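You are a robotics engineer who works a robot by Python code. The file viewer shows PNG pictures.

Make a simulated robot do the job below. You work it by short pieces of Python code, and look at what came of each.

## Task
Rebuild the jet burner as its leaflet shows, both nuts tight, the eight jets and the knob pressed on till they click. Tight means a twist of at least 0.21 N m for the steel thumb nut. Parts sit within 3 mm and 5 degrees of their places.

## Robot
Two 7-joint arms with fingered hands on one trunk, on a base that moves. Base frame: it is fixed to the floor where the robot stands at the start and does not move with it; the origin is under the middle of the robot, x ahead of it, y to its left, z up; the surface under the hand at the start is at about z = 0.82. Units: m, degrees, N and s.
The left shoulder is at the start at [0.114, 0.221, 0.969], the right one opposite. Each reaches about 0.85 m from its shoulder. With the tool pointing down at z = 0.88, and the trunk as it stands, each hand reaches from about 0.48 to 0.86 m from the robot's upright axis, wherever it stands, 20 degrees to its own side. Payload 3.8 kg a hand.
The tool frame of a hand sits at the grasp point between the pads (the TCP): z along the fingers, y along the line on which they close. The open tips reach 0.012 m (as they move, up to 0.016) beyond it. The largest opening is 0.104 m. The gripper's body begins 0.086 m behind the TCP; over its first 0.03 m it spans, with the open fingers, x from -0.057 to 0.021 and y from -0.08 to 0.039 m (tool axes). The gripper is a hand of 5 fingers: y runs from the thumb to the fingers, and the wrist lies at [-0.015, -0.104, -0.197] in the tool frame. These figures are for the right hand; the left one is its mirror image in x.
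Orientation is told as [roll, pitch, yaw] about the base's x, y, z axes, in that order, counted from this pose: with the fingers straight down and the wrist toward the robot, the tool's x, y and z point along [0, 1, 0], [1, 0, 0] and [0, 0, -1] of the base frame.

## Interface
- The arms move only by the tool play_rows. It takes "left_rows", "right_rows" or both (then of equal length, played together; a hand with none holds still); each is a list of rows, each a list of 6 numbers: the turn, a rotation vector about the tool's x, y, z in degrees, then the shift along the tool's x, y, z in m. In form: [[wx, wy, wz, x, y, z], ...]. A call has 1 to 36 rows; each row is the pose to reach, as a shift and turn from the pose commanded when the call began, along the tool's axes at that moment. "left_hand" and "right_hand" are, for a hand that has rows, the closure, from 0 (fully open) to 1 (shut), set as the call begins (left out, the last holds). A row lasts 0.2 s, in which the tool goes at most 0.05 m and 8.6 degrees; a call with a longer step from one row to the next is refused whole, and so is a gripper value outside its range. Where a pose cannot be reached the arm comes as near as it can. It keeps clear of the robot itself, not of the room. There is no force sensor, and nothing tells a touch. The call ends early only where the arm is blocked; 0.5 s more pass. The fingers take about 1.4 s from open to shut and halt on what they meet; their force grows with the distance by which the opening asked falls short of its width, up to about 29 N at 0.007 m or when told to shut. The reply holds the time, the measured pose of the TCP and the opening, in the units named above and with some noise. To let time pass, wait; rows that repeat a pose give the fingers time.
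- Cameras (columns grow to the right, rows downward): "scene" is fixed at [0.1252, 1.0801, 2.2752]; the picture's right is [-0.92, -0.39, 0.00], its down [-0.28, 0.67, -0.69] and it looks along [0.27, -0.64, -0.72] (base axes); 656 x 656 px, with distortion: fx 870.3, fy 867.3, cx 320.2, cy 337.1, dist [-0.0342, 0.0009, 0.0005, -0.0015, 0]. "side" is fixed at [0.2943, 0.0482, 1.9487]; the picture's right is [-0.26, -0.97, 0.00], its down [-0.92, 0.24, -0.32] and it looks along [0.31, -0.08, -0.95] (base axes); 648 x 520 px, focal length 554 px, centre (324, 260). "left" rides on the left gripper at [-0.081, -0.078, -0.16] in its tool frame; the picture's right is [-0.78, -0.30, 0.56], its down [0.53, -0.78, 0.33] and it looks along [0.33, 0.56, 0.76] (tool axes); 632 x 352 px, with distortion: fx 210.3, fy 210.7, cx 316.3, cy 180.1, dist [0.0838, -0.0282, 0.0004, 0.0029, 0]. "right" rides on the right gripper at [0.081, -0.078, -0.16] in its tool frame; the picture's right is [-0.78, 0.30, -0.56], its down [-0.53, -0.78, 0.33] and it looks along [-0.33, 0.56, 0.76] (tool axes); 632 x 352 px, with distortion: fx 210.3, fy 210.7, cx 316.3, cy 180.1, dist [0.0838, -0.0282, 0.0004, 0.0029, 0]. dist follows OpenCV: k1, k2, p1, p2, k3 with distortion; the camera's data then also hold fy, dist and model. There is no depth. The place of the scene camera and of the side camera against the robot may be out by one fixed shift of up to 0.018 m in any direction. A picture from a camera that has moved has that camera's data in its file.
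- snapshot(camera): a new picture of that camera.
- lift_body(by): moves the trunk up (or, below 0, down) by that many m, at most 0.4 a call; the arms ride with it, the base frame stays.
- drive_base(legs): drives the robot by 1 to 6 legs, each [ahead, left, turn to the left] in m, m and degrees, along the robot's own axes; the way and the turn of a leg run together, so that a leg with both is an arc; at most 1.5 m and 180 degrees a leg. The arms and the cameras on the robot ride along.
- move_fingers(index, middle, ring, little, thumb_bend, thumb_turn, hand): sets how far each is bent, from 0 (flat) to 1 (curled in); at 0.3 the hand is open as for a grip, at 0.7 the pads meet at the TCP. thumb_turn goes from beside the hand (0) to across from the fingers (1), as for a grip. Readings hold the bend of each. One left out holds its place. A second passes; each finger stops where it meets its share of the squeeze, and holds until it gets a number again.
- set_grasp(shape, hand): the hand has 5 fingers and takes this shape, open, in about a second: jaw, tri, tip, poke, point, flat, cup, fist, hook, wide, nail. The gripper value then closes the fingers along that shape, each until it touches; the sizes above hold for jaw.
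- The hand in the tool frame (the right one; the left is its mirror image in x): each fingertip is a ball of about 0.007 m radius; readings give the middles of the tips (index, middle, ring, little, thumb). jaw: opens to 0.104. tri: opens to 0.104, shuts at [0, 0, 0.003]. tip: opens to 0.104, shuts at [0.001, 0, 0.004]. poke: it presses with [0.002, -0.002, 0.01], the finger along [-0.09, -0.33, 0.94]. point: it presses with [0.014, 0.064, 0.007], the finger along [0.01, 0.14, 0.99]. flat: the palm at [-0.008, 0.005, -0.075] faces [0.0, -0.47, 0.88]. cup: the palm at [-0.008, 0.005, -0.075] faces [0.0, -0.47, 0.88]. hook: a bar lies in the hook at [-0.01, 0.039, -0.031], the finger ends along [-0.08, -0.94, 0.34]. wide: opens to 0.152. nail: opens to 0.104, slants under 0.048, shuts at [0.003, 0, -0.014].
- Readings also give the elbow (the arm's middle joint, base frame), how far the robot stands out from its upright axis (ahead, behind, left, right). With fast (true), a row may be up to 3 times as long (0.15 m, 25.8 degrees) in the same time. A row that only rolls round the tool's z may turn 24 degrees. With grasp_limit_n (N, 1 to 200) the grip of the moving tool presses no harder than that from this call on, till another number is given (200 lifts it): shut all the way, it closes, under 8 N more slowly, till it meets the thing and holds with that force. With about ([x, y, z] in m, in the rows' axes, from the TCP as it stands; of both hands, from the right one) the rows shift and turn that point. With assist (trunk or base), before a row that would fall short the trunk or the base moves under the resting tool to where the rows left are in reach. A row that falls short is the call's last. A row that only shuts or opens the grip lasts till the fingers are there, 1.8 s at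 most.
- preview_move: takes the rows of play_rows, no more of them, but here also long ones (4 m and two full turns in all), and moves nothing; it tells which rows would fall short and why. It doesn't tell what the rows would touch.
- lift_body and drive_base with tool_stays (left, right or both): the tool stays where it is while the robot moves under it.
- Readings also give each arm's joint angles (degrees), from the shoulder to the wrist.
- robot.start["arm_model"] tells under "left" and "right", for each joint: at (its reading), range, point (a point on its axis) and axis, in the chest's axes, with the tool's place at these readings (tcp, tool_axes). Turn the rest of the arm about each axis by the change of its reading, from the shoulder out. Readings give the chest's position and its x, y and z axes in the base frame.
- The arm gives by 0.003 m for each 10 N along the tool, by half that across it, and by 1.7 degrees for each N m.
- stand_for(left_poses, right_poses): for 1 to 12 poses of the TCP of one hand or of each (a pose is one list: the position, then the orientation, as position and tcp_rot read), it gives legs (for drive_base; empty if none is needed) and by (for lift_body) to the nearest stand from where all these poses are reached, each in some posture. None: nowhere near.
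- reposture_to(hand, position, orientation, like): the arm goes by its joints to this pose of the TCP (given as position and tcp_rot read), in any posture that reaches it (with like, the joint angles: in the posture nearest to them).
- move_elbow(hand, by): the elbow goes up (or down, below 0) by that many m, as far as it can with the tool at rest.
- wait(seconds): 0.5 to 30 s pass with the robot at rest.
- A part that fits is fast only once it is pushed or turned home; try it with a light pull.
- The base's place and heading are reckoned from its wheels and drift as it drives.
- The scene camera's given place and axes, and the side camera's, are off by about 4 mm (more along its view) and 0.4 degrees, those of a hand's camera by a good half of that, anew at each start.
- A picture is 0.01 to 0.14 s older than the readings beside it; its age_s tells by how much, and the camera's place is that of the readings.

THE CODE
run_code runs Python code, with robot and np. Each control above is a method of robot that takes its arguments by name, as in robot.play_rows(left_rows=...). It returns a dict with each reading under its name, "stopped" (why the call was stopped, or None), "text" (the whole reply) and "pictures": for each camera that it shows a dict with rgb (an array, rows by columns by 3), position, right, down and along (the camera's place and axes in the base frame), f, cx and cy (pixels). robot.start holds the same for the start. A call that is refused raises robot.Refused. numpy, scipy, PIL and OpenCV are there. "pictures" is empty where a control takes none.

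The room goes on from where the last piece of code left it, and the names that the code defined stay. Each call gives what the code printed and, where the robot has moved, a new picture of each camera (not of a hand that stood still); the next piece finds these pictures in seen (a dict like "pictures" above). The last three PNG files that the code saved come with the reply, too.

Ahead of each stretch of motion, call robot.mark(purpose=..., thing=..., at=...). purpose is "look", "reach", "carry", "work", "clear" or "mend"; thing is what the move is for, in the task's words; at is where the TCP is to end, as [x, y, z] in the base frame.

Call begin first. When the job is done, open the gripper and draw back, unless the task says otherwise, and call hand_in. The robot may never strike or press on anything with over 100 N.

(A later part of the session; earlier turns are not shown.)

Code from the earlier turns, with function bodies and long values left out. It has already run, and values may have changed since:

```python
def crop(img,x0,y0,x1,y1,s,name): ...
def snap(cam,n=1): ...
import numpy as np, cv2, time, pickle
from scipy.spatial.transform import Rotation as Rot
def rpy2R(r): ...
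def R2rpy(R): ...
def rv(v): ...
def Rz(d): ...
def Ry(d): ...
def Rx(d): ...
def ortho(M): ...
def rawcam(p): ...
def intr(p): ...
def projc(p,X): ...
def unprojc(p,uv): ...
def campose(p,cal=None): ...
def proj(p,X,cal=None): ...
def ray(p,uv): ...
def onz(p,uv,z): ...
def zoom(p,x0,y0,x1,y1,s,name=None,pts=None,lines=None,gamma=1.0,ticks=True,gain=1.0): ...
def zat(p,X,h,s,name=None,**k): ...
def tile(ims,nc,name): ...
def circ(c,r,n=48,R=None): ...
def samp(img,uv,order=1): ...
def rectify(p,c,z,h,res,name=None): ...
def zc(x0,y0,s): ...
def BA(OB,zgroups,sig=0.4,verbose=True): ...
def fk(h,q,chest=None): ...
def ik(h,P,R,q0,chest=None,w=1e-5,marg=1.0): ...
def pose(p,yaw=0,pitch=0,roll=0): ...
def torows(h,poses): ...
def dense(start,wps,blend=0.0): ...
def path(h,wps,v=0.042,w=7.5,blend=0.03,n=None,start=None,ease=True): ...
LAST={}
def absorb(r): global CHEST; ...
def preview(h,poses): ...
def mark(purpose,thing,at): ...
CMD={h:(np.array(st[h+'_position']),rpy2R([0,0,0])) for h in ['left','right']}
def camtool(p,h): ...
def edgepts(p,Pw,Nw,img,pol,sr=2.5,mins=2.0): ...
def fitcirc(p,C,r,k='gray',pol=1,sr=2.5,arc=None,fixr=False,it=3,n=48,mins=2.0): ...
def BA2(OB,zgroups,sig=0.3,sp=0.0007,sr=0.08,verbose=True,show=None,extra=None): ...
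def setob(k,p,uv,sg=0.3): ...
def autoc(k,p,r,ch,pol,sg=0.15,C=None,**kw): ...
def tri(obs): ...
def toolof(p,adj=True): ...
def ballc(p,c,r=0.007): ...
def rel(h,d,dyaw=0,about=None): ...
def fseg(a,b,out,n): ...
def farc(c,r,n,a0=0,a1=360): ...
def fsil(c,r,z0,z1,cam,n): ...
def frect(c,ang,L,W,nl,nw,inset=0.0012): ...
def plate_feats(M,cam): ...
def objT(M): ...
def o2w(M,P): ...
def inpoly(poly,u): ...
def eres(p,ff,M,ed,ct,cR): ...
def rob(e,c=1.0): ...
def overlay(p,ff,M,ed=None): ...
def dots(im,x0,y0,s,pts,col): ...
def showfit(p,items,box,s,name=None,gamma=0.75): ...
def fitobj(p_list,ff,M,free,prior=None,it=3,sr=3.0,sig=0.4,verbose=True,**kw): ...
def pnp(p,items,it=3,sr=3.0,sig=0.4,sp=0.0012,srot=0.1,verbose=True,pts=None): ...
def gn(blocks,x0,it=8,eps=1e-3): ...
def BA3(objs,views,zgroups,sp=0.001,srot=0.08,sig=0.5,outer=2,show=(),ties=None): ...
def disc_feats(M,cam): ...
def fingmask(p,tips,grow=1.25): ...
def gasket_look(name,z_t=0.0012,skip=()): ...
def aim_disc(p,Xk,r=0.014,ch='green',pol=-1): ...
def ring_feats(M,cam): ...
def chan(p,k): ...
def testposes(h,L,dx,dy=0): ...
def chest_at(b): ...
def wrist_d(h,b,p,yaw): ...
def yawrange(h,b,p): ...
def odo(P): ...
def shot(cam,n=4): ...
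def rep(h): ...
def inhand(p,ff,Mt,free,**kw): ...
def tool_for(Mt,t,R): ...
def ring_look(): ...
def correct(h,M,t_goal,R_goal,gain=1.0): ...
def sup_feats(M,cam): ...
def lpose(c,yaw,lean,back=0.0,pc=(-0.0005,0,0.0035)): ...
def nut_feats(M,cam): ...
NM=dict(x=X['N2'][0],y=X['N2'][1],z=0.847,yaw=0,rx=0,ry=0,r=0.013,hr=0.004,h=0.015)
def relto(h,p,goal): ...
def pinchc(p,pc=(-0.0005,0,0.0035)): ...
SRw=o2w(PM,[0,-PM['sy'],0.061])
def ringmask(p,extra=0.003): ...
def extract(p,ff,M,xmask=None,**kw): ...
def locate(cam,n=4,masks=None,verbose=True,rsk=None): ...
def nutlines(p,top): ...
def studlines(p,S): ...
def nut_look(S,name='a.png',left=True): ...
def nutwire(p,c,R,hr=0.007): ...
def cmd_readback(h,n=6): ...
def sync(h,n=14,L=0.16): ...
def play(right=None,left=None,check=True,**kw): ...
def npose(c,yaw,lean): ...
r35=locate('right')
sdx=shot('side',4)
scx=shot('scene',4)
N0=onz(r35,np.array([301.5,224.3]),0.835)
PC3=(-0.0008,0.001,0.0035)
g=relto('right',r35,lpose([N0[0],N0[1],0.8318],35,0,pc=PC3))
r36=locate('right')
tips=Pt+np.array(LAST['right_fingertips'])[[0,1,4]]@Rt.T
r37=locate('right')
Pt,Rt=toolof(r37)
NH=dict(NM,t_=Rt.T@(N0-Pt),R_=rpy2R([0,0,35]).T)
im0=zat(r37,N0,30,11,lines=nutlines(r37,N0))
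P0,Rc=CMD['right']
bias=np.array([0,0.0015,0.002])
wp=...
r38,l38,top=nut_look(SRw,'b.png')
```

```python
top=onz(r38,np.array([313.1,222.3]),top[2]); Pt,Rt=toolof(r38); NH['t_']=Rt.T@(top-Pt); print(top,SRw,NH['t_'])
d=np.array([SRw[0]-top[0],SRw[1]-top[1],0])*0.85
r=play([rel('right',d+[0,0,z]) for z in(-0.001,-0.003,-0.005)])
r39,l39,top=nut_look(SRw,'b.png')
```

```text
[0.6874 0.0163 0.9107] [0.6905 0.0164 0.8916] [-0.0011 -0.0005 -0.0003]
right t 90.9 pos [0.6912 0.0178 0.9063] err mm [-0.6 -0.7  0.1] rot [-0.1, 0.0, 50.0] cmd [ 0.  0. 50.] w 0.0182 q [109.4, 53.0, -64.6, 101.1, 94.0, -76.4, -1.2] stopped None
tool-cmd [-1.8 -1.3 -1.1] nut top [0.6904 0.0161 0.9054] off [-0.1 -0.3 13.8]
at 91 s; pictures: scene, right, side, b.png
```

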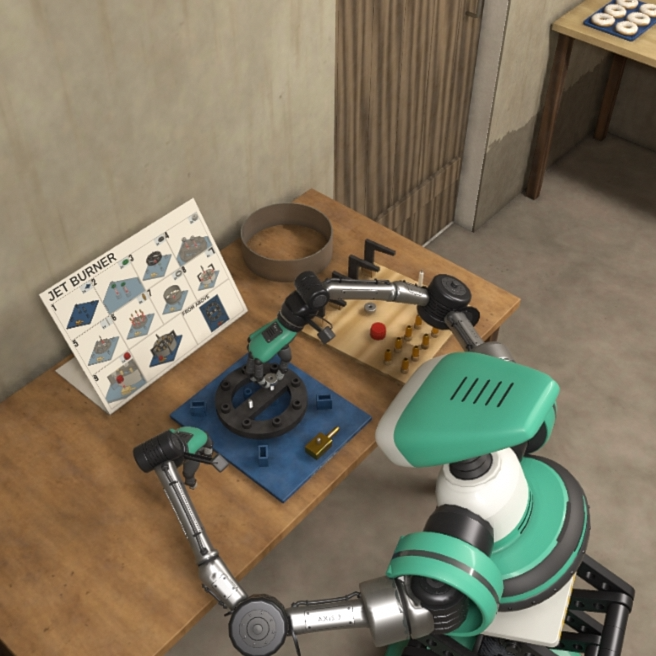

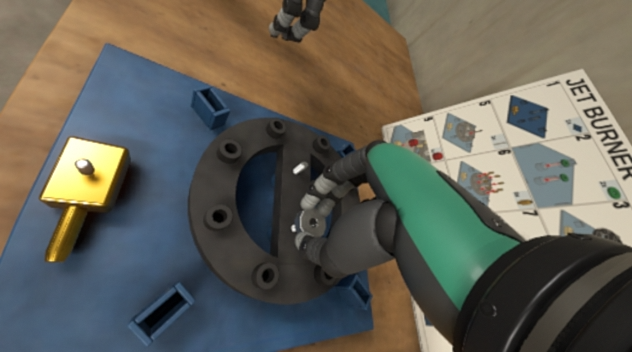

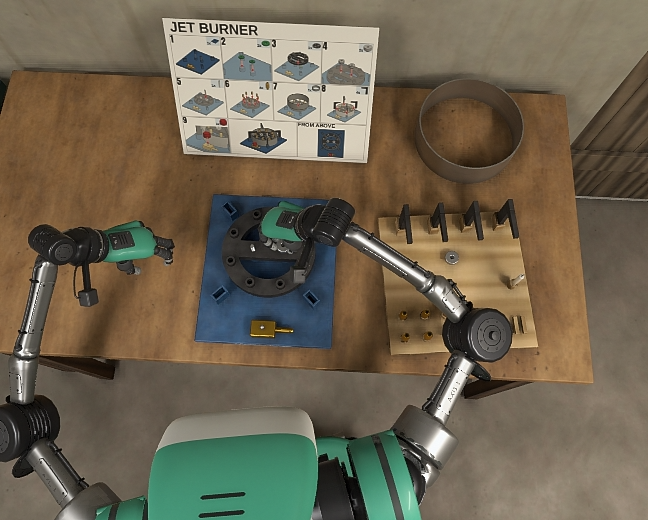

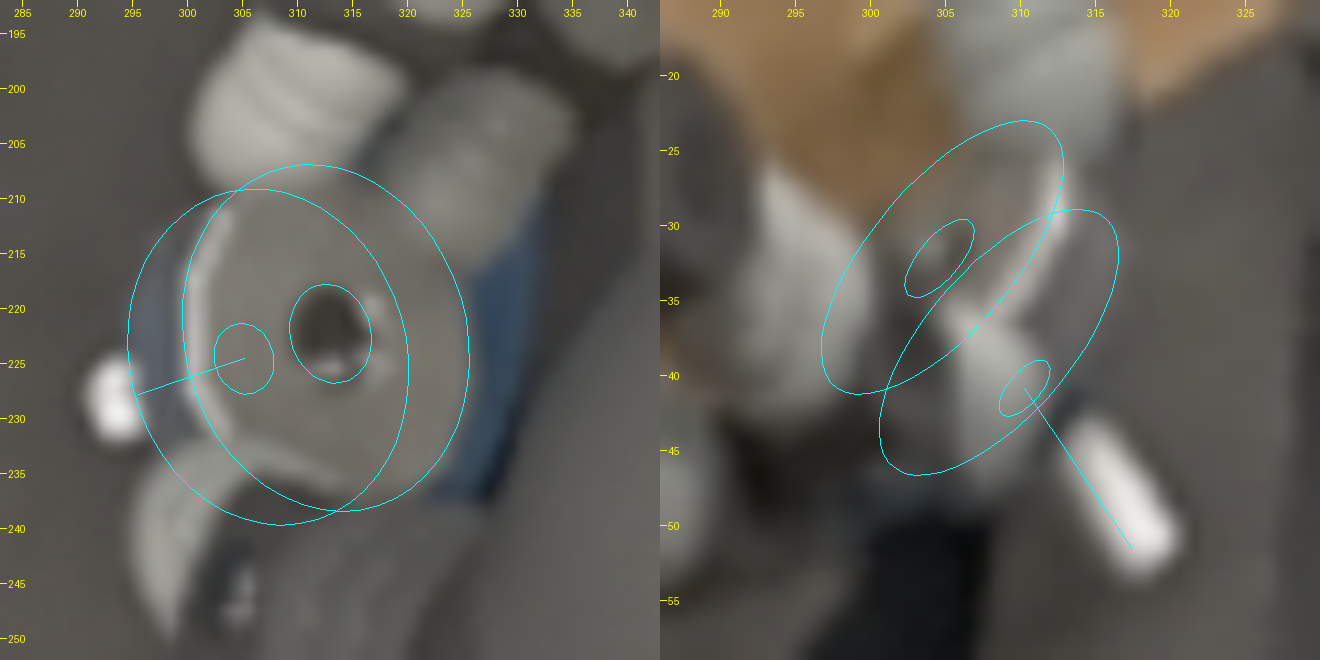

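```python
mark('work','thumb nut',CMD['right'][0]-[0,0,0.004])
r=play([rel('right',[0,0.0001,z]) for z in(-0.0015,-0.003)])
r40,l40,top=nut_look(SRw,'b.png')
```

```text
right t 91.5 pos [0.6911 0.0181 0.9041] err mm [-0.7 -0.5  0.9] rot [-0.1, 0.0, 50.0] cmd [ 0.  0. 50.] w 0.0182 q [109.1, 53.0, -64.7, 101.2, 93.8, -76.1, -1.3] stopped None
tool-cmd [-1.6 -1.3 -0.5] nut top [0.6906 0.0162 0.903 ] off [ 0.1 -0.2 11.3]
at 92 s; pictures: scene, side, b.png
```

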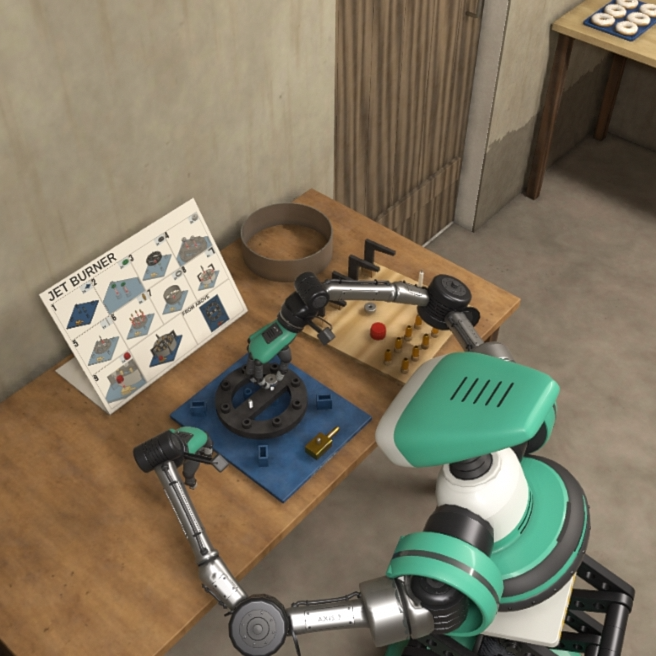

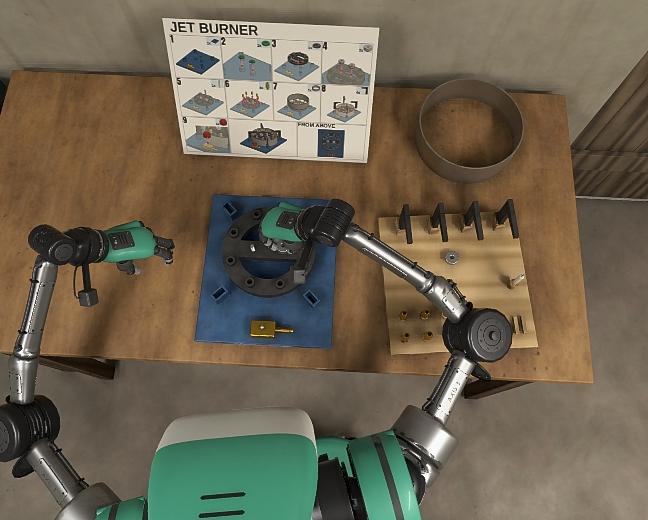

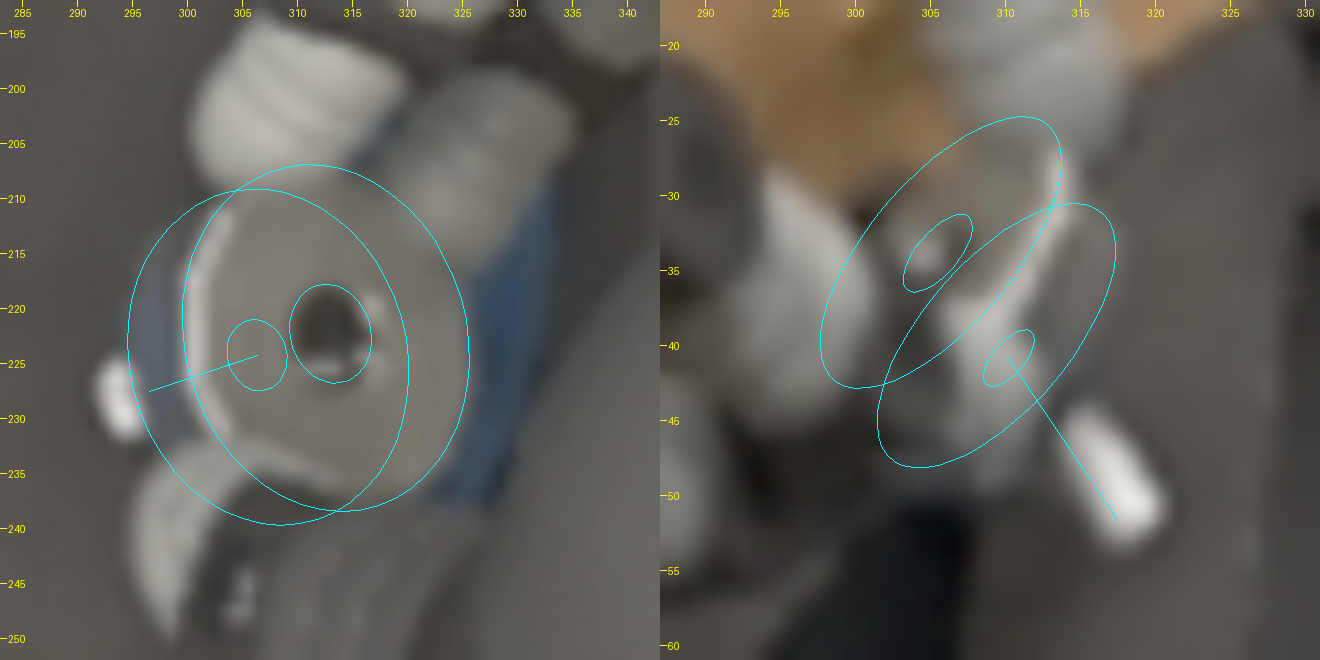

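```python
r=play([rel('right',[0,0,z]) for z in(-0.001,-0.002)])
r41,l41,top=nut_look(SRw,'b.png')
```

```text
right t 92.2 pos [0.6932 0.0175 0.9006] err mm [ 1.4 -1.1 -0.6] rot [-0.1, 0.0, 50.0] cmd [ 0.  0. 50.] w 0.0182 q [108.8, 53.1, -64.8, 101.3, 93.6, -75.8, -1.3] stopped None
tool-cmd [-1.4 -0.8 -1.3] nut top [0.6908 0.0168 0.9002] off [0.3 0.3 8.5]
at 92 s; pictures: scene, side, b.png
```

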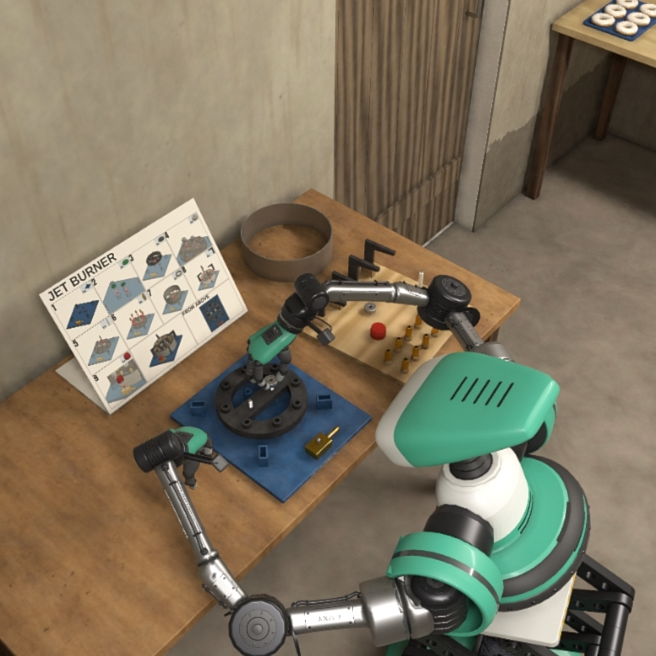

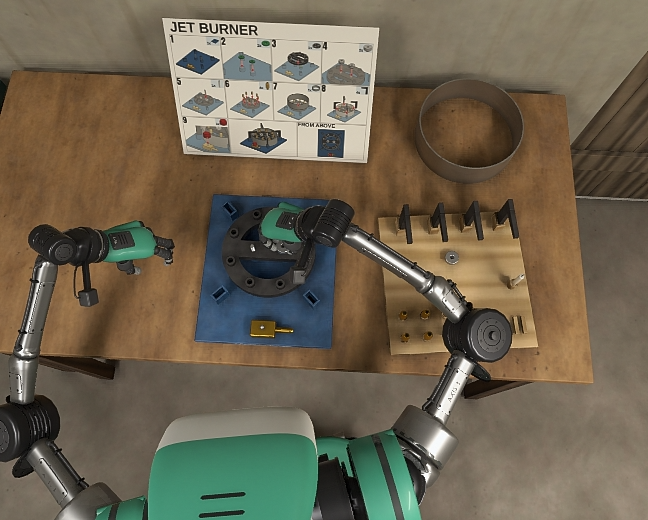

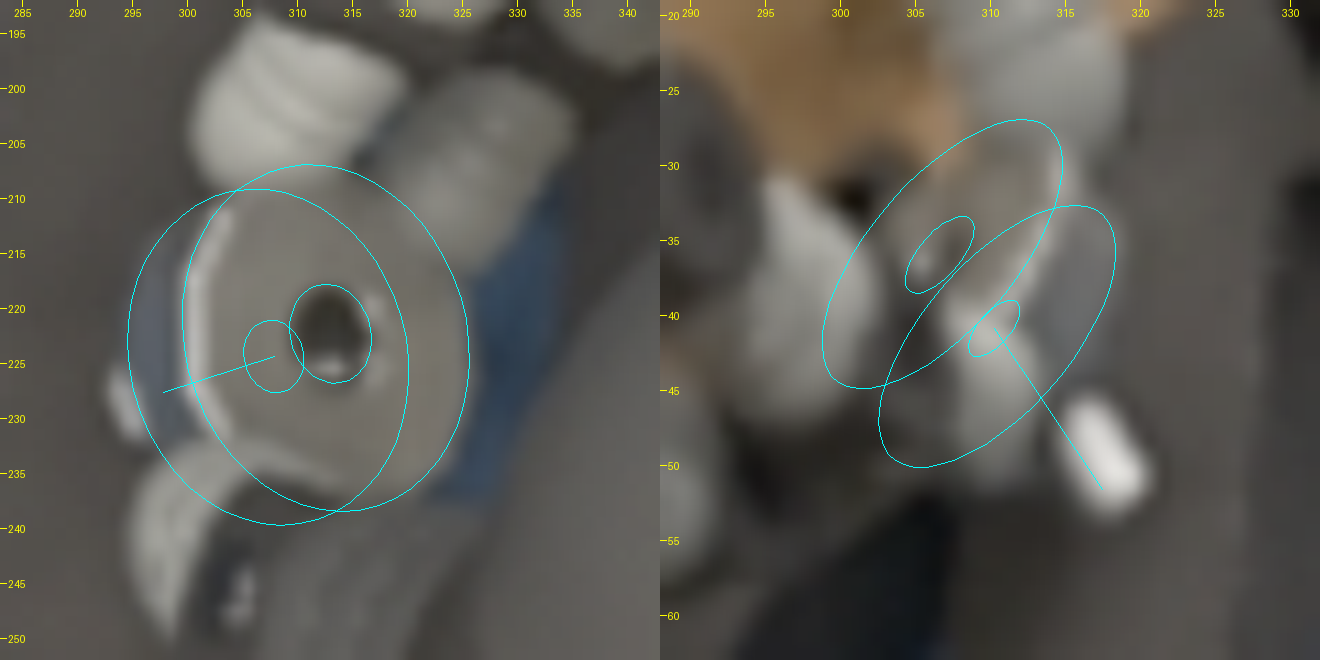

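```python
def tool_err(h='right',**k):
    p=locate(h,n=3,verbose=False,**k); return p,toolof(p)[0]-CMD[h][0]
for i in range(4):
    r=play([rel('right',[0,0,z]) for z in(-0.0015,-0.003)],quiet=True)
    p,e=tool_err(); Pt,Rt=toolof(p); print(np.round(e*1e3,1),'nut top',(Pt+Rt@NH['t_']))
    if e[2]>0.0003: break
r42,l42,top=nut_look(SRw,'b.png')
```

```text
[-1.3 -0.7 -1.5] nut top [0.6909 0.0168 0.897 ]
[-1.7 -0.5 -1.3] nut top [0.6906 0.017  0.8942]
[-2.2 -0.2  1.2] nut top [0.69   0.0173 0.8937]
tool-cmd [-2.2 -0.2  1.2] nut top [0.69   0.0173 0.8937] off [-0.5  0.9  2.1]
at 95 s; pictures: scene, right, side, b.png
```

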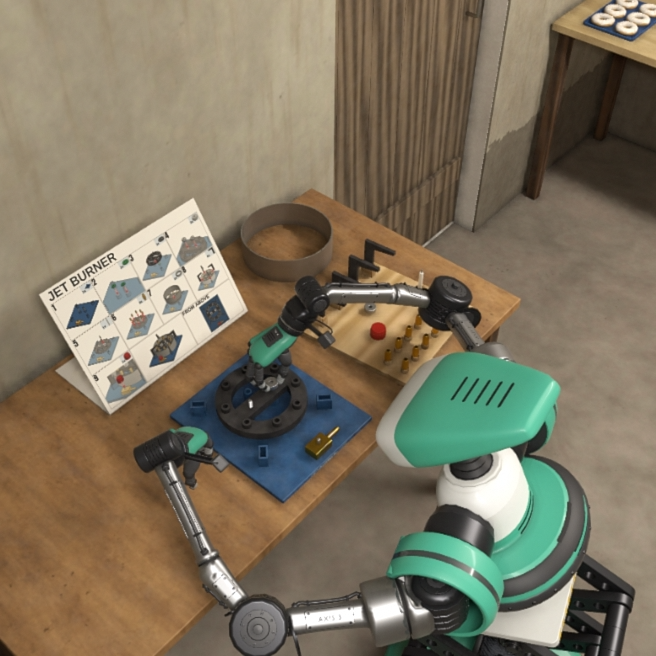

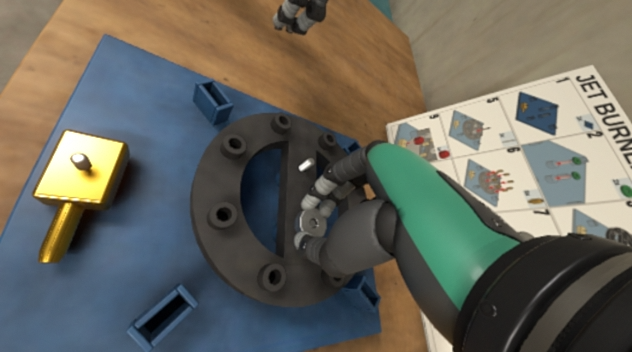

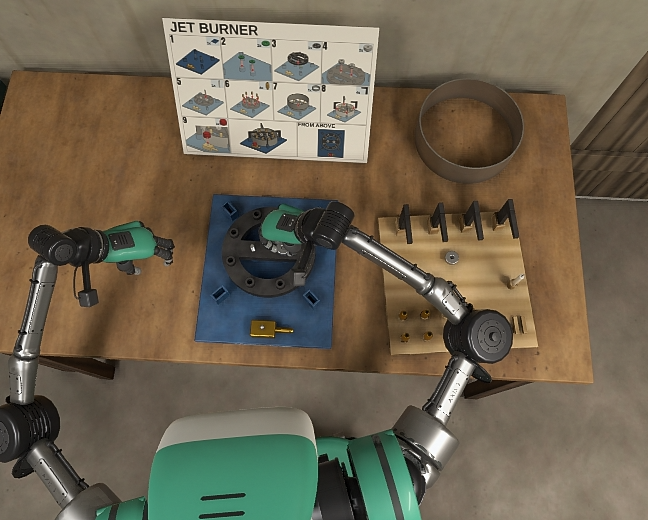

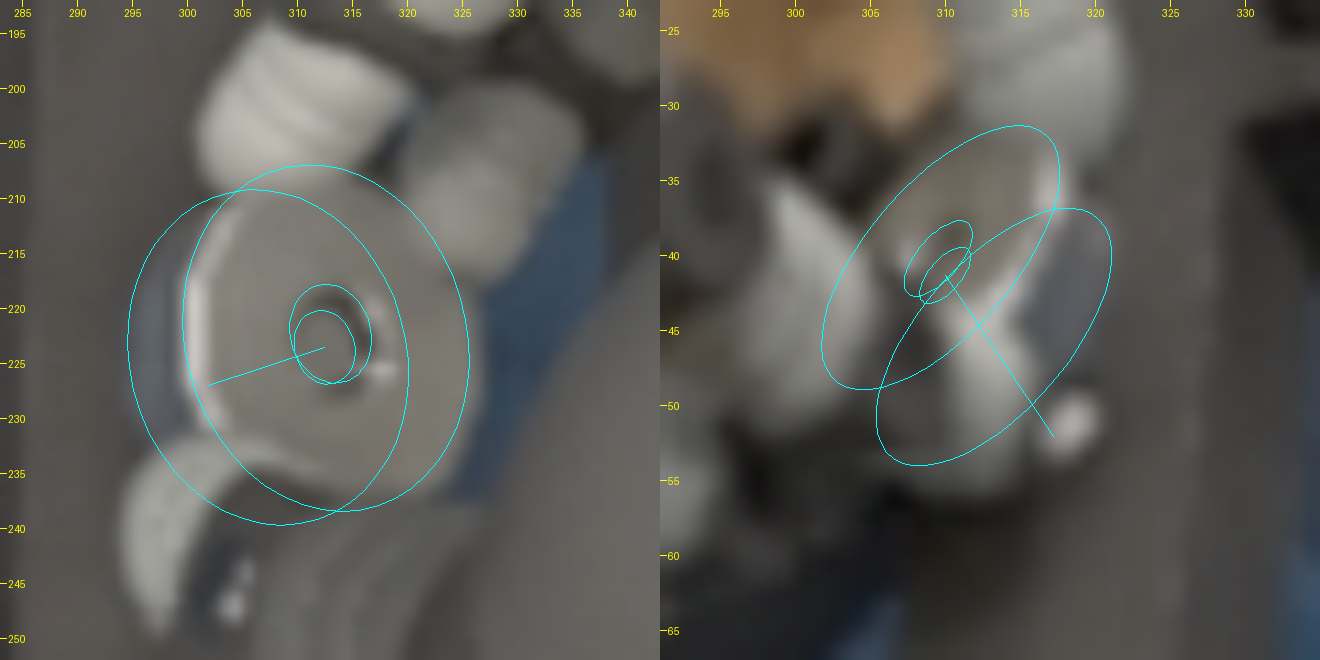

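```python
AX=np.array([NH['t_'][0],NH['t_'][1],0])
def roll_rows(h,dyaw,dz=0,step=8.4,ax=None,dxy=(0,0),ease=True):
    P,R=CMD[h]; ax=AX if ax is None else ax; c=P+R@ax
    m=int(np.ceil(abs(dyaw)/step)); st=np.ones(m)
    if ease and abs(dyaw)>30:
        st=np.array([.5]+[1]*m+[.45])
        while st.sum()-1>=abs(dyaw)/step: st=np.delete(st,1)
    u=np.cumsum(st)/st.sum(); out=[]
    for s in u:
        Q=Rz(dyaw*s)@R; out.append((c+np.array([dxy[0],dxy[1],dz])*s-Q@ax,Q))
    return out
pr=roll_rows('right',-150,dz=0.0003); print(len(pr))
mark('work','thumb nut',pr[-1][0])
r=play(pr); print(LAST['right_fingertips'])
r43,l43,top=nut_look(SRw,'b.png'); print(r['text'][-520:])
```

```text
19
right t 98.8 pos [0.6926 0.0149 0.8945] err mm [-0.7 -1.9  2. ] rot [0.4, -0.3, -100.0] cmd [   0.    0. -100.] w 0.0186 q [147.1, 14.0, -121.7, 75.0, 108.7, -112.6, 146.0] stopped None
[[0.0084, 0.0141, 0.0038], [-0.0079, 0.0158, 0.0042], [-0.0251, -0.0041, -0.0647], [-0.0375, -0.0058, -0.07], [-0.0002, -0.019, 0.0034]]
tool-cmd [-0.6 -1.1  0.1] nut top [0.6916 0.0164 0.8929] off [ 1.1 -0.   1.2]
0042], [-0.0251, -0.0041, -0.0647], [-0.0375, -0.0058, -0.07], [-0.0002, -0.019, 0.0034]]
right_joint angles: [147.1, 14.0, -121.7, 75.0, 108.7, -112.6, 146.0]
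right_elbow: [0.4611, -0.1043, 1.1243]
right joints allow a turn about the tool's z of: [40.0, -250.0]
trunk travel left (down, up): [-0.075, 0.381]
robot x, y, heading: [0.1001, 0.1614, 0.2]
stands out: [0.686, 0.392, 0.453, 0.346]
chest position: [0.1777, 0.1609, 0.9823]
chest axes: [[0.9288, 0.0041, -0.3705], [-0.0044, 1.0, 0.0], [0.3705, 0.0016, 0.9288]]
at 99 s; pictures: scene, right, side, b.png
```

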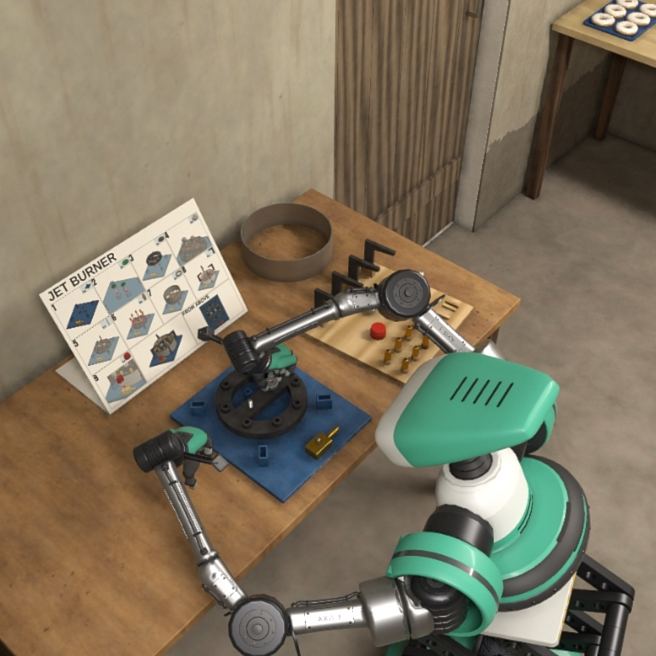

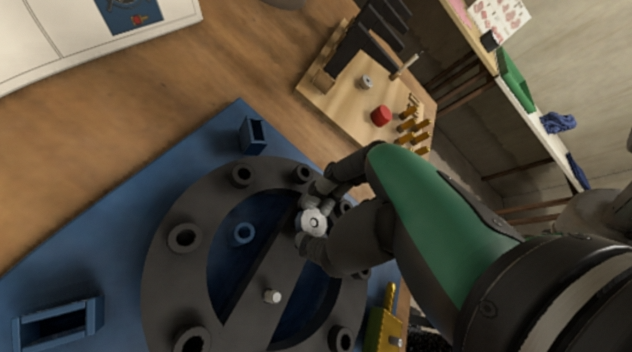

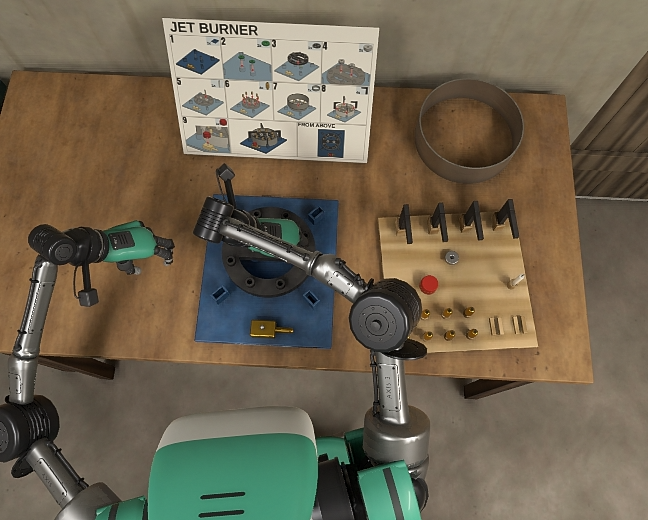

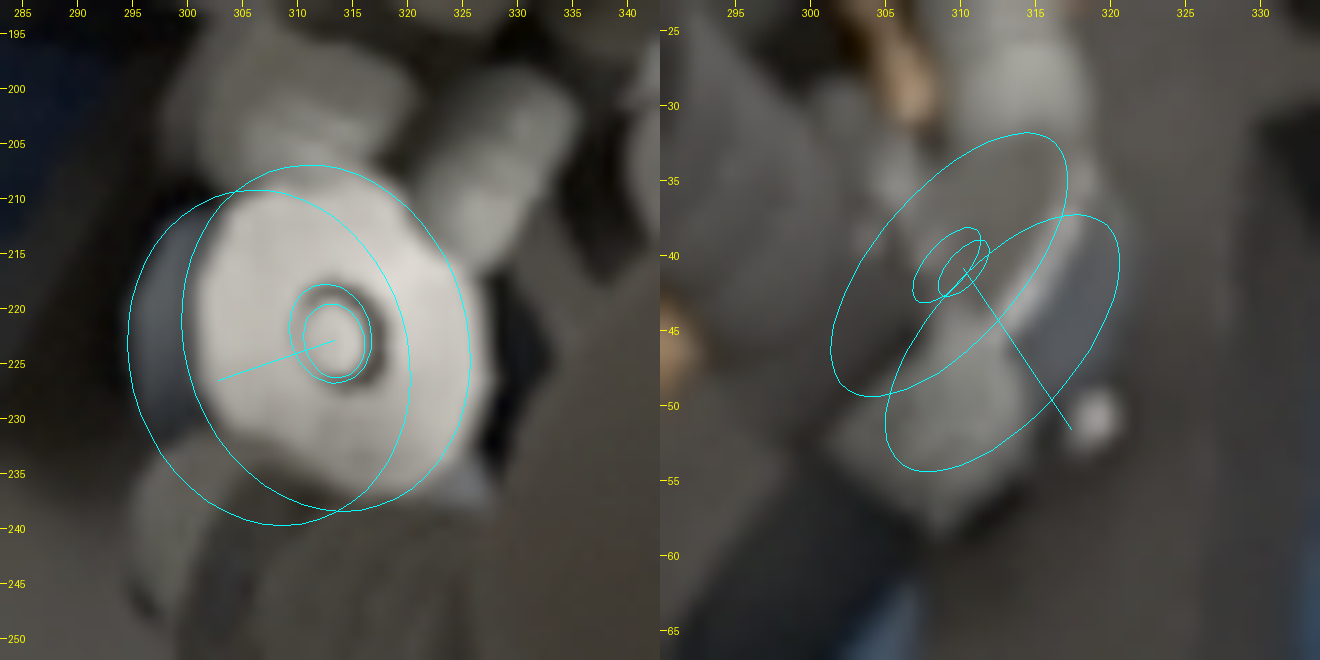

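```python
def yaw_of(h): 
    R=CMD[h][1]; return np.degrees(np.arctan2(R[1,1],R[0,1]))
def nut_z(p,S,z0):
    """height of the nut's top from its far rim, in an open-finger picture"""
    def ff(M,cam):
        a=np.degrees(np.arctan2(cam[1],cam[0])); return {'far':(*farc([0,0,0],0.0138,20,a+120,a+240),'gray',-1)}
    q=dict(p); q['masks']=[]; q.pop('ch',None)
    m,e=fitobj([q],ff,dict(x=S[0],y=S[1],z=z0,yaw=0),['z'],sr=2.0,verbose=False); return m['z']
AX=np.array([-0.0013,0.0,0])
def swing(dyaw,dz=0,step=20,dxy=(0,0),**kw):
    pr=roll_rows('right',dyaw,dz=dz,step=step,dxy=dxy)
    return play(pr,fast=step>8.5,**kw)
r=play([CMD['right']],rh=0.63,quiet=True)
p,e=tool_err(); print('open',np.round(e*1e3,1),nut_z(p,SRw,0.893),LAST['time'])
r=swing(235,dz=0.0012,step=18)
r44,l44,top=nut_look(SRw,'b.png'); print(nut_z(r44,SRw,0.893),pinchc(r44,PC3)); print(r['text'][-330:])
```

```text
open [-1.7 -0.3 -1.4] 0.8938150640408654 100.3
Traceback (most recent call last):
  File "code73", line 16, in <module>
    r=swing(235,dz=0.0012,step=18)
  File "code73", line 13, in swing
    return play(pr,fast=step>8.5,**kw)
  File "code62", line 18, in play
    if not t.startswith('every row'): raise RuntimeError(t)
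                                      ^^^^^^^^^^^^^^^^^^^^^
RuntimeError: right hand would fall short: row 12, 13, 14, 15 (row 12: joint 3, 6 at its end (1 is at the shoulder); short by 0.002 m and 123.0 degrees; another posture of the arm reaches the last pose; with assist the robot looks for a place from which the rows are in reach)
right fingertips at the last pose, as now bent (base frame): [[0.666, 0.03, 0.89], [0.678, 0.042, 0.89], [0.713, 0.032, 0.951], [0.722, 0.038, 0.956], [0.711, -0.001, 0.891]]
at 100 s; pictures: scene, right, side
```

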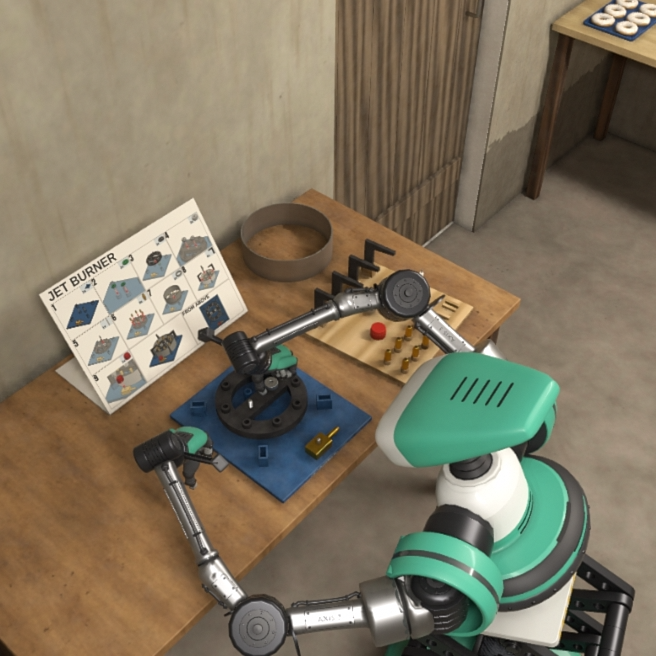

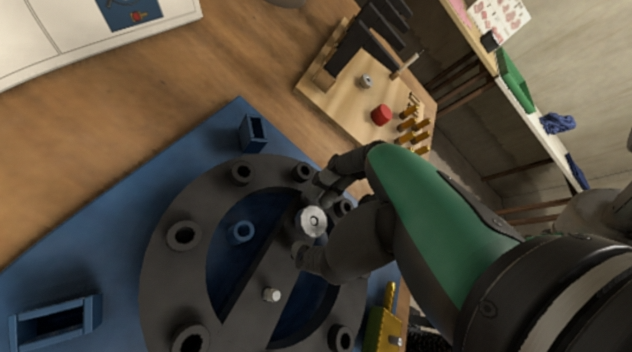

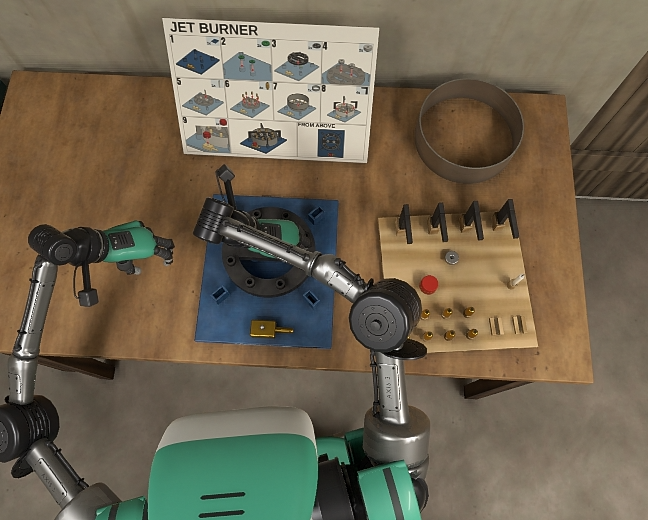

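```python
def torows(h,poses):
    P,R=CMD[h]; out=[]; prev=np.zeros(3)
    for p,Q in poses:
        w=Rot.from_matrix(R.T@Q).as_rotvec(); a=np.linalg.norm(w)
        if a>1e-6:
            w2=w*(1-2*np.pi/a)
            if np.linalg.norm(w2-prev)<np.linalg.norm(w-prev): w=w2
        prev=w; out.append(list(map(float,np.concatenate([np.degrees(w),R.T@(p-P)]))))
    return out
r=swing(235,dz=0.0012,step=18)
r44,l44,top=nut_look(SRw,'b.png'); print(nut_z(r44,SRw,0.893),pinchc(r44,PC3)); print(r['text'][-330:])
```

```text
right t 104.7 pos [0.6905 0.0158 0.8925] err mm [-0.6 -0.3 -1.2] rot [0.1, 0.0, 135.0] cmd [  0.   0. 135.] w 0.0391 q [125.3, 29.3, -93.4, 57.6, 135.6, -107.2, -97.3] stopped None
tool-cmd [-2.2 -0.5 -2.8] nut top [0.69   0.016  0.8912] off [-0.5 -0.4 -0.4]
0.8931223457036498 [0.6887 0.0169 0.8874]
 1.0316]
right joints allow a turn about the tool's z of: [270.0, -20.0]
trunk travel left (down, up): [-0.075, 0.381]
robot x, y, heading: [0.1001, 0.1614, 0.2]
stands out: [0.734, 0.392, 0.453, 0.405]
chest position: [0.1766, 0.1631, 0.9857]
chest axes: [[0.9303, 0.0042, -0.3667], [-0.0045, 1.0, 0.0], [0.3667, 0.0016, 0.9303]]
at 105 s; pictures: scene, right, side, b.png
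```

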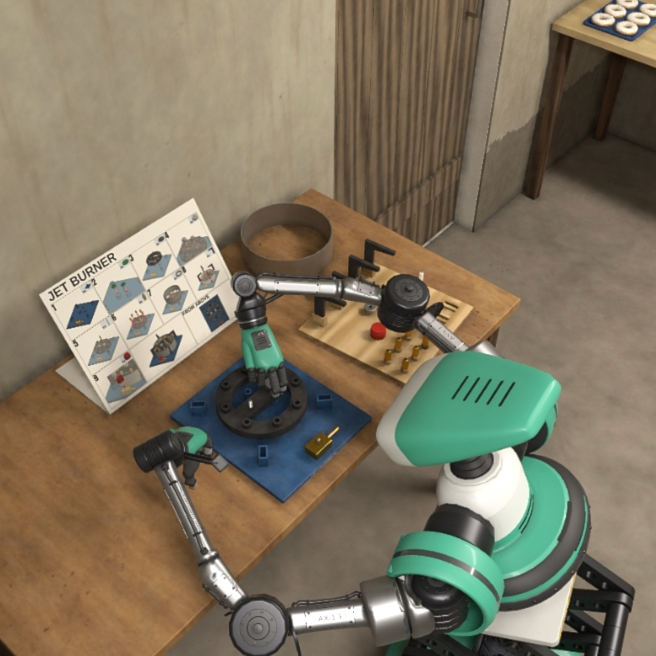

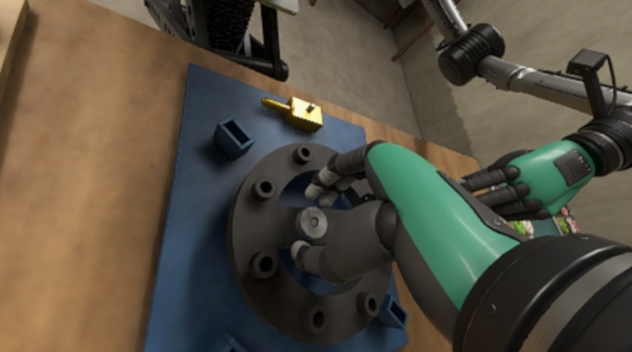

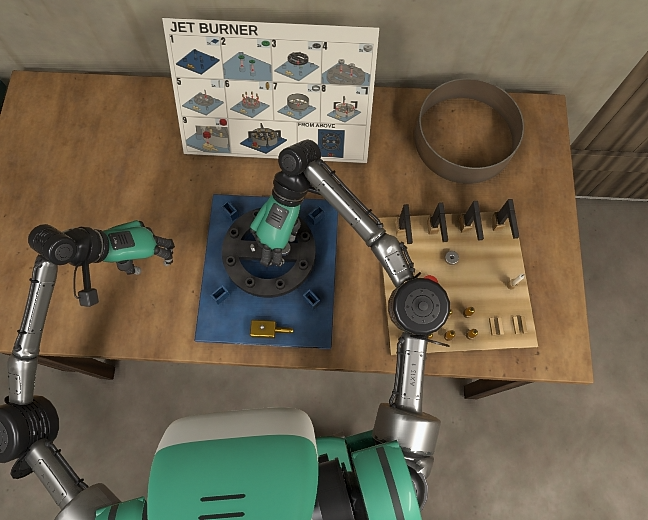

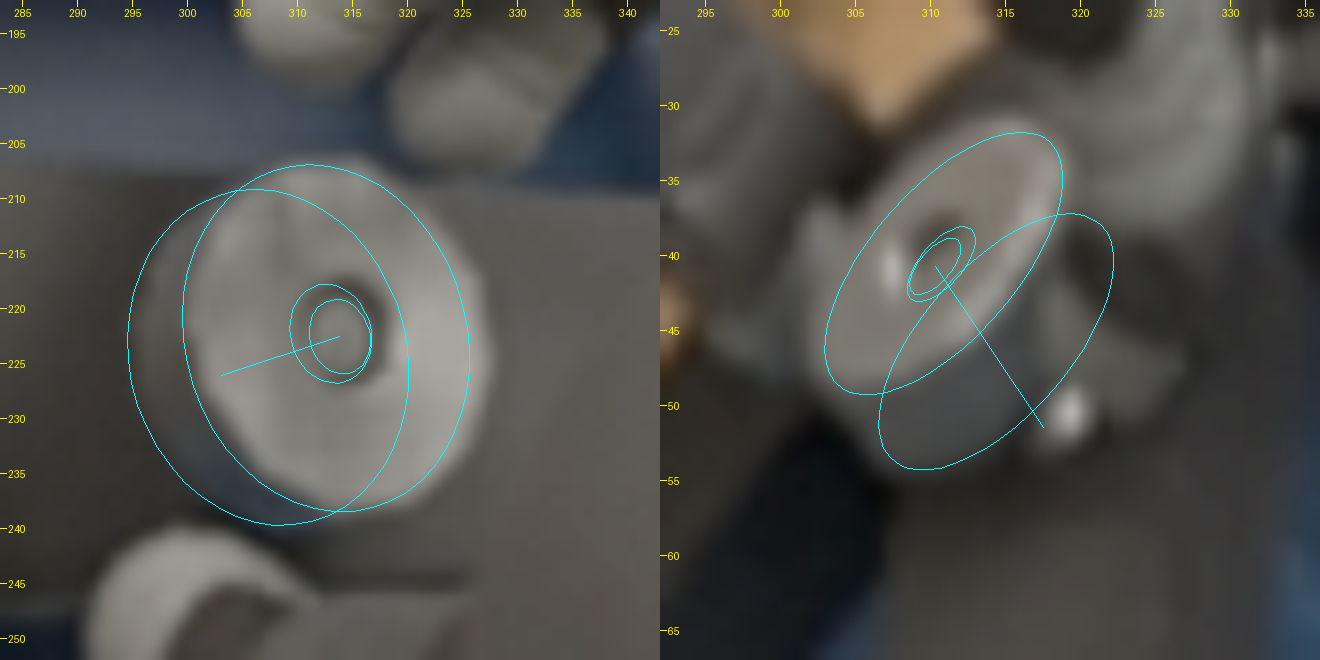

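```python
import inspect
p,l,top=nut_look(SRw)
print(pinchc(p,PC3), SRw, nut_z(p,SRw,0.893))
rep('right')
print({k:v for k,v in LAST.items() if k not in('text','pictures')})
from PIL import Image
Image.fromarray(p['rgb'].astype(np.uint8)).resize((1264,704)).save('b.png')
```

```text
tool-cmd [-2.1 -0.5 -2.8] nut top [0.69   0.016  0.8912] off [-0.5 -0.4 -0.4]
[0.6887 0.0169 0.8875] [0.6905 0.0164 0.8916] 0.8931549779664376
right t 104.7 pos [0.6905 0.0158 0.8925] err mm [-0.6 -0.3 -1.2] rot [0.1, 0.0, 135.0] cmd [  0.   0. 135.] w 0.0391 q [125.3, 29.3, -93.4, 57.6, 135.6, -107.2, -97.3] stopped None
{'stopped': None, 'time': 104.7, 'left_position': [0.7218, 0.2834, 0.8994], 'left_tcp_rot': [0.2, 0.2, -79.9], 'left_width': 0.0431, 'left_shape': 'tri', 'left_bend': [0.53, 0.53, 0.95, 0.96, 0.54, 1.0], 'left_fingertips': [[-0.0089, 0.0285, 0.0034], [0.0082, 0.0291, 0.004], [0.0252, -0.0077, -0.0544], [0.0368, -0.0093, -0.0619], [-0.0004, -0.0305, 0.0025]], 'left_joint angles': [103.3, 36.2, -54.9, 78.0, 100.2, -89.4, -38.0], 'left_elbow': [0.4612, 0.5387, 0.9533], 'right_position': [0.6906, 0.0181, 0.8925], 'right_tcp_rot': [0.1, 0.0, 135.0], 'right_width': 0.0391, 'right_shape': 'tri', 'right_bend': [0.55, 0.55, 0.95, 0.96, 0.55, 1.0], 'right_fingertips': [[0.0097, 0.0261, 0.0038], [-0.0081, 0.0268, 0.0038], [-0.0253, -0.0071, -0.0546], [-0.0367, -0.0081, -0.0624], [0.0009, -0.0279, 0.0032]], 'right_joint angles': [125.3, 29.3, -93.4, 57.6, 135.6, -107.2, -97.3], 'right_elbow': [0.4766, -0.1793, 1.0316], 'trunk travel left (down, up)': [-0.075, 0.381], 'robot x, y, heading': [0.1001, 0.1614, 0.2], 'stands out': [0.734, 0.392, 0.453, 0.405], 'chest position': [0.1766, 0.1631, 0.9857], 'chest axes': [[0.9303, 0.0042, -0.3667], [-0.0045, 1.0, 0.0], [0.3667, 0.0016, 0.9303]],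 'arm_model': {'left': {'at': [129.07, 25.18, -55.34, 91.18, 71.01, -115.17, 56.29], 'range': [[-66.0, 170.0], [-23.0, 147.0], [-147.0, 147.0], [2.0, 144.0], [-164.0, 164.0], [-115.0, 115.0], [-172.0, 172.0]], 'point': [[0.0395, 0.1521, 0.0001], [0.0396, 0.2212, 0.0001], [0.1011, 0.2584, 0.0501], [0.2421, 0.3234, 0.1864], [0.2522, 0.2565, 0.2719], [0.2296, 0.0886, 0.4169], [0.2765, 0.0886, 0.3883]], 'axis': [[0.0, -1.0, 0.0001], [-0.6306, 0.0001, 0.7761], [-0.7024, -0.4255, -0.5706], [0.7064, -0.5147, -0.4858], [0.1014, 0.7529, -0.6502], [-0.4325, -0.5552, -0.7104], [-0.854, -0.0005, 0.5203]], 'slides': [False, False, False, False, False, False, False], 'tcp': [0.3994, 0.0737, 0.2721], 'tool_axes': [[-0.0005, 1.0, 0.0], [0.9295, 0.0005, 0.3689], [0.3689, 0.0002, -0.9295]]}, 'right': {'at': [119.97, 58.59, -40.87, 97.55, 77.5, -115.17, 29.83], 'range': [[-66.0, 170.0], [-23.0, 147.0], [-147.0, 147.0], [2.0, 144.0], [-164.0, 164.0], [-115.0, 115.0], [-172.0, 172.0]], 'point': [[0.0395, -0.152, 0.0002], [0.0395, -0.221, 0.0002], [0.0791, -0.2958, 0.023], [0.1745, -0.4602, 0.1039], [0.1929, -0.4366, 0.2087], [0.203, -0.3362, 0.4076], [0.25, -0.3362, 0.379]], 'axis': [[0.0, -1.0, 0.0001], [0.4998, -0.0001, -0.8661], [0.4514, -0.8534, 0.2605], [-0.886, -0.3941, 0.2441], [0.0454, 0.4503, 0.8917], [0.2587, -0.8675, 0.4249], [0.854, -0.0001, -0.5203]], 'slides': [False, False, False, False, False, False, False], 'tcp': [0.3729, -0.3212, 0.2628], 'tool_axes': [[0.0001, 1.0, -0.0001], [0.9295, -0.0001, 0.3689], [0.3689, -0.0001, -0.9295]]}}, "left joints allow a turn about the tool's z of": [50.0, -200.0], "right joints allow a turn about the tool's z of": [270.0, -20.0], 'right hand out of reach, approached as far as the arm can': 'row 6 (row 6: joint 4 at its end (1 is at the shoulder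); short by 0.013 m and 1.0 degrees)'}
at 105 s; pictures: a.png, b.png
```

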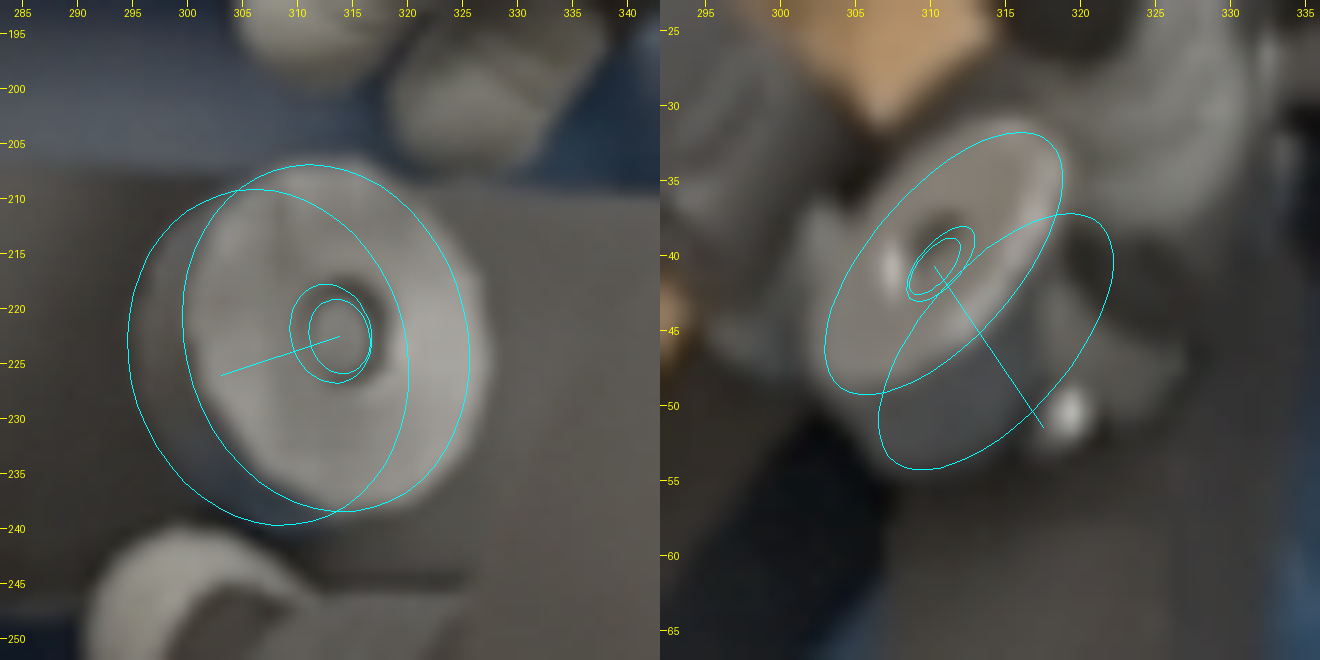

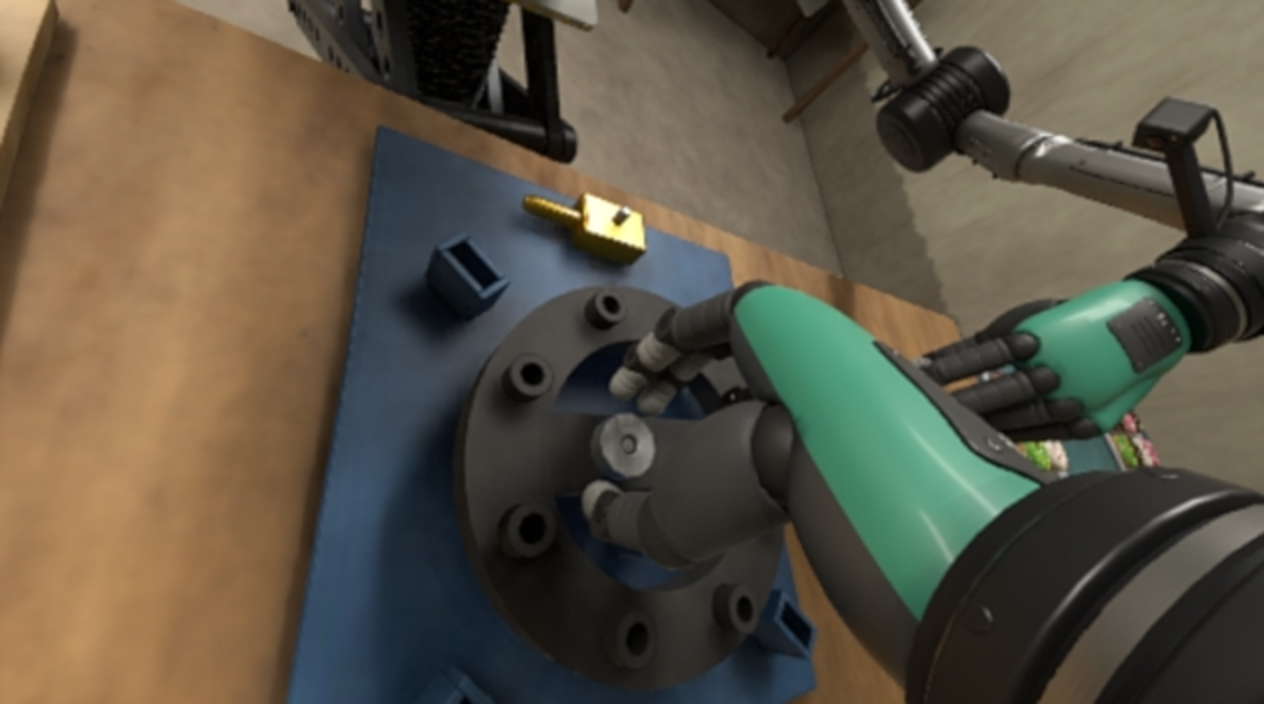

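```python
mark('work','steel thumb nut',[SRw[0],SRw[1],0.8925])
def stroke(dyaw=-240,dz=-0.001,d0=(0,0,0),step=14,lim=15,nclose=2):
    P0=CMD['right']; P1=rel('right',d0); CMD['right']=P1
    pr=roll_rows('right',dyaw,dz=dz,step=step); CMD['right']=P0
    return play([P1]*nclose+pr,rh=1.0,fast=True,grasp_limit_n=lim)
r=stroke(-240,-0.001,(0.0012,-0.0003,0))
p,e=tool_err(); print('closed: err',e*1e3,'pinch',pinchc(p,PC3),'w',LAST['right_width'],LAST['right_fingertips'])
play([CMD['right']],rh=0.63)
p,l,top=nut_look(SRw); print(pinchc(p,PC3), nut_z(p,SRw,0.892))
```

```text
right t 109.4 pos [0.6939 0.0157 0.8934] err mm [-0.5 -0.7  0.7] rot [0.1, -0.3, -104.8] cmd [   0.    0. -105.] w 0.0197 q [147.0, 12.7, -122.8, 72.2, 111.5, -113.8, 148.6] stopped None
closed: err [-2.0653 -0.7015 -1.8705] pinch [0.6913 0.0149 0.8874] w 0.0197 [[0.0094, 0.0146, 0.0045], [-0.0086, 0.016, 0.0041], [-0.025, -0.0042, -0.0643], [-0.0364, -0.0053, -0.0702], [0.0, -0.0194, 0.0024]]
right t 111.6 pos [0.6938 0.0153 0.8933] err mm [-0.6 -1.1  0.6] rot [0.1, -0.3, -104.9] cmd [   0.    0. -105.] w 0.0377 q [146.9, 12.7, -122.8, 72.2, 111.4, -113.8, 148.7] stopped None
tool-cmd [-2.1 -1.  -1.4] nut top [0.6914 0.0162 0.8916] off [ 0.9 -0.2 -0.1]
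[0.6913 0.0147 0.8878] 0.893004754446865
at 112 s; pictures: scene, right, side, a.png
```

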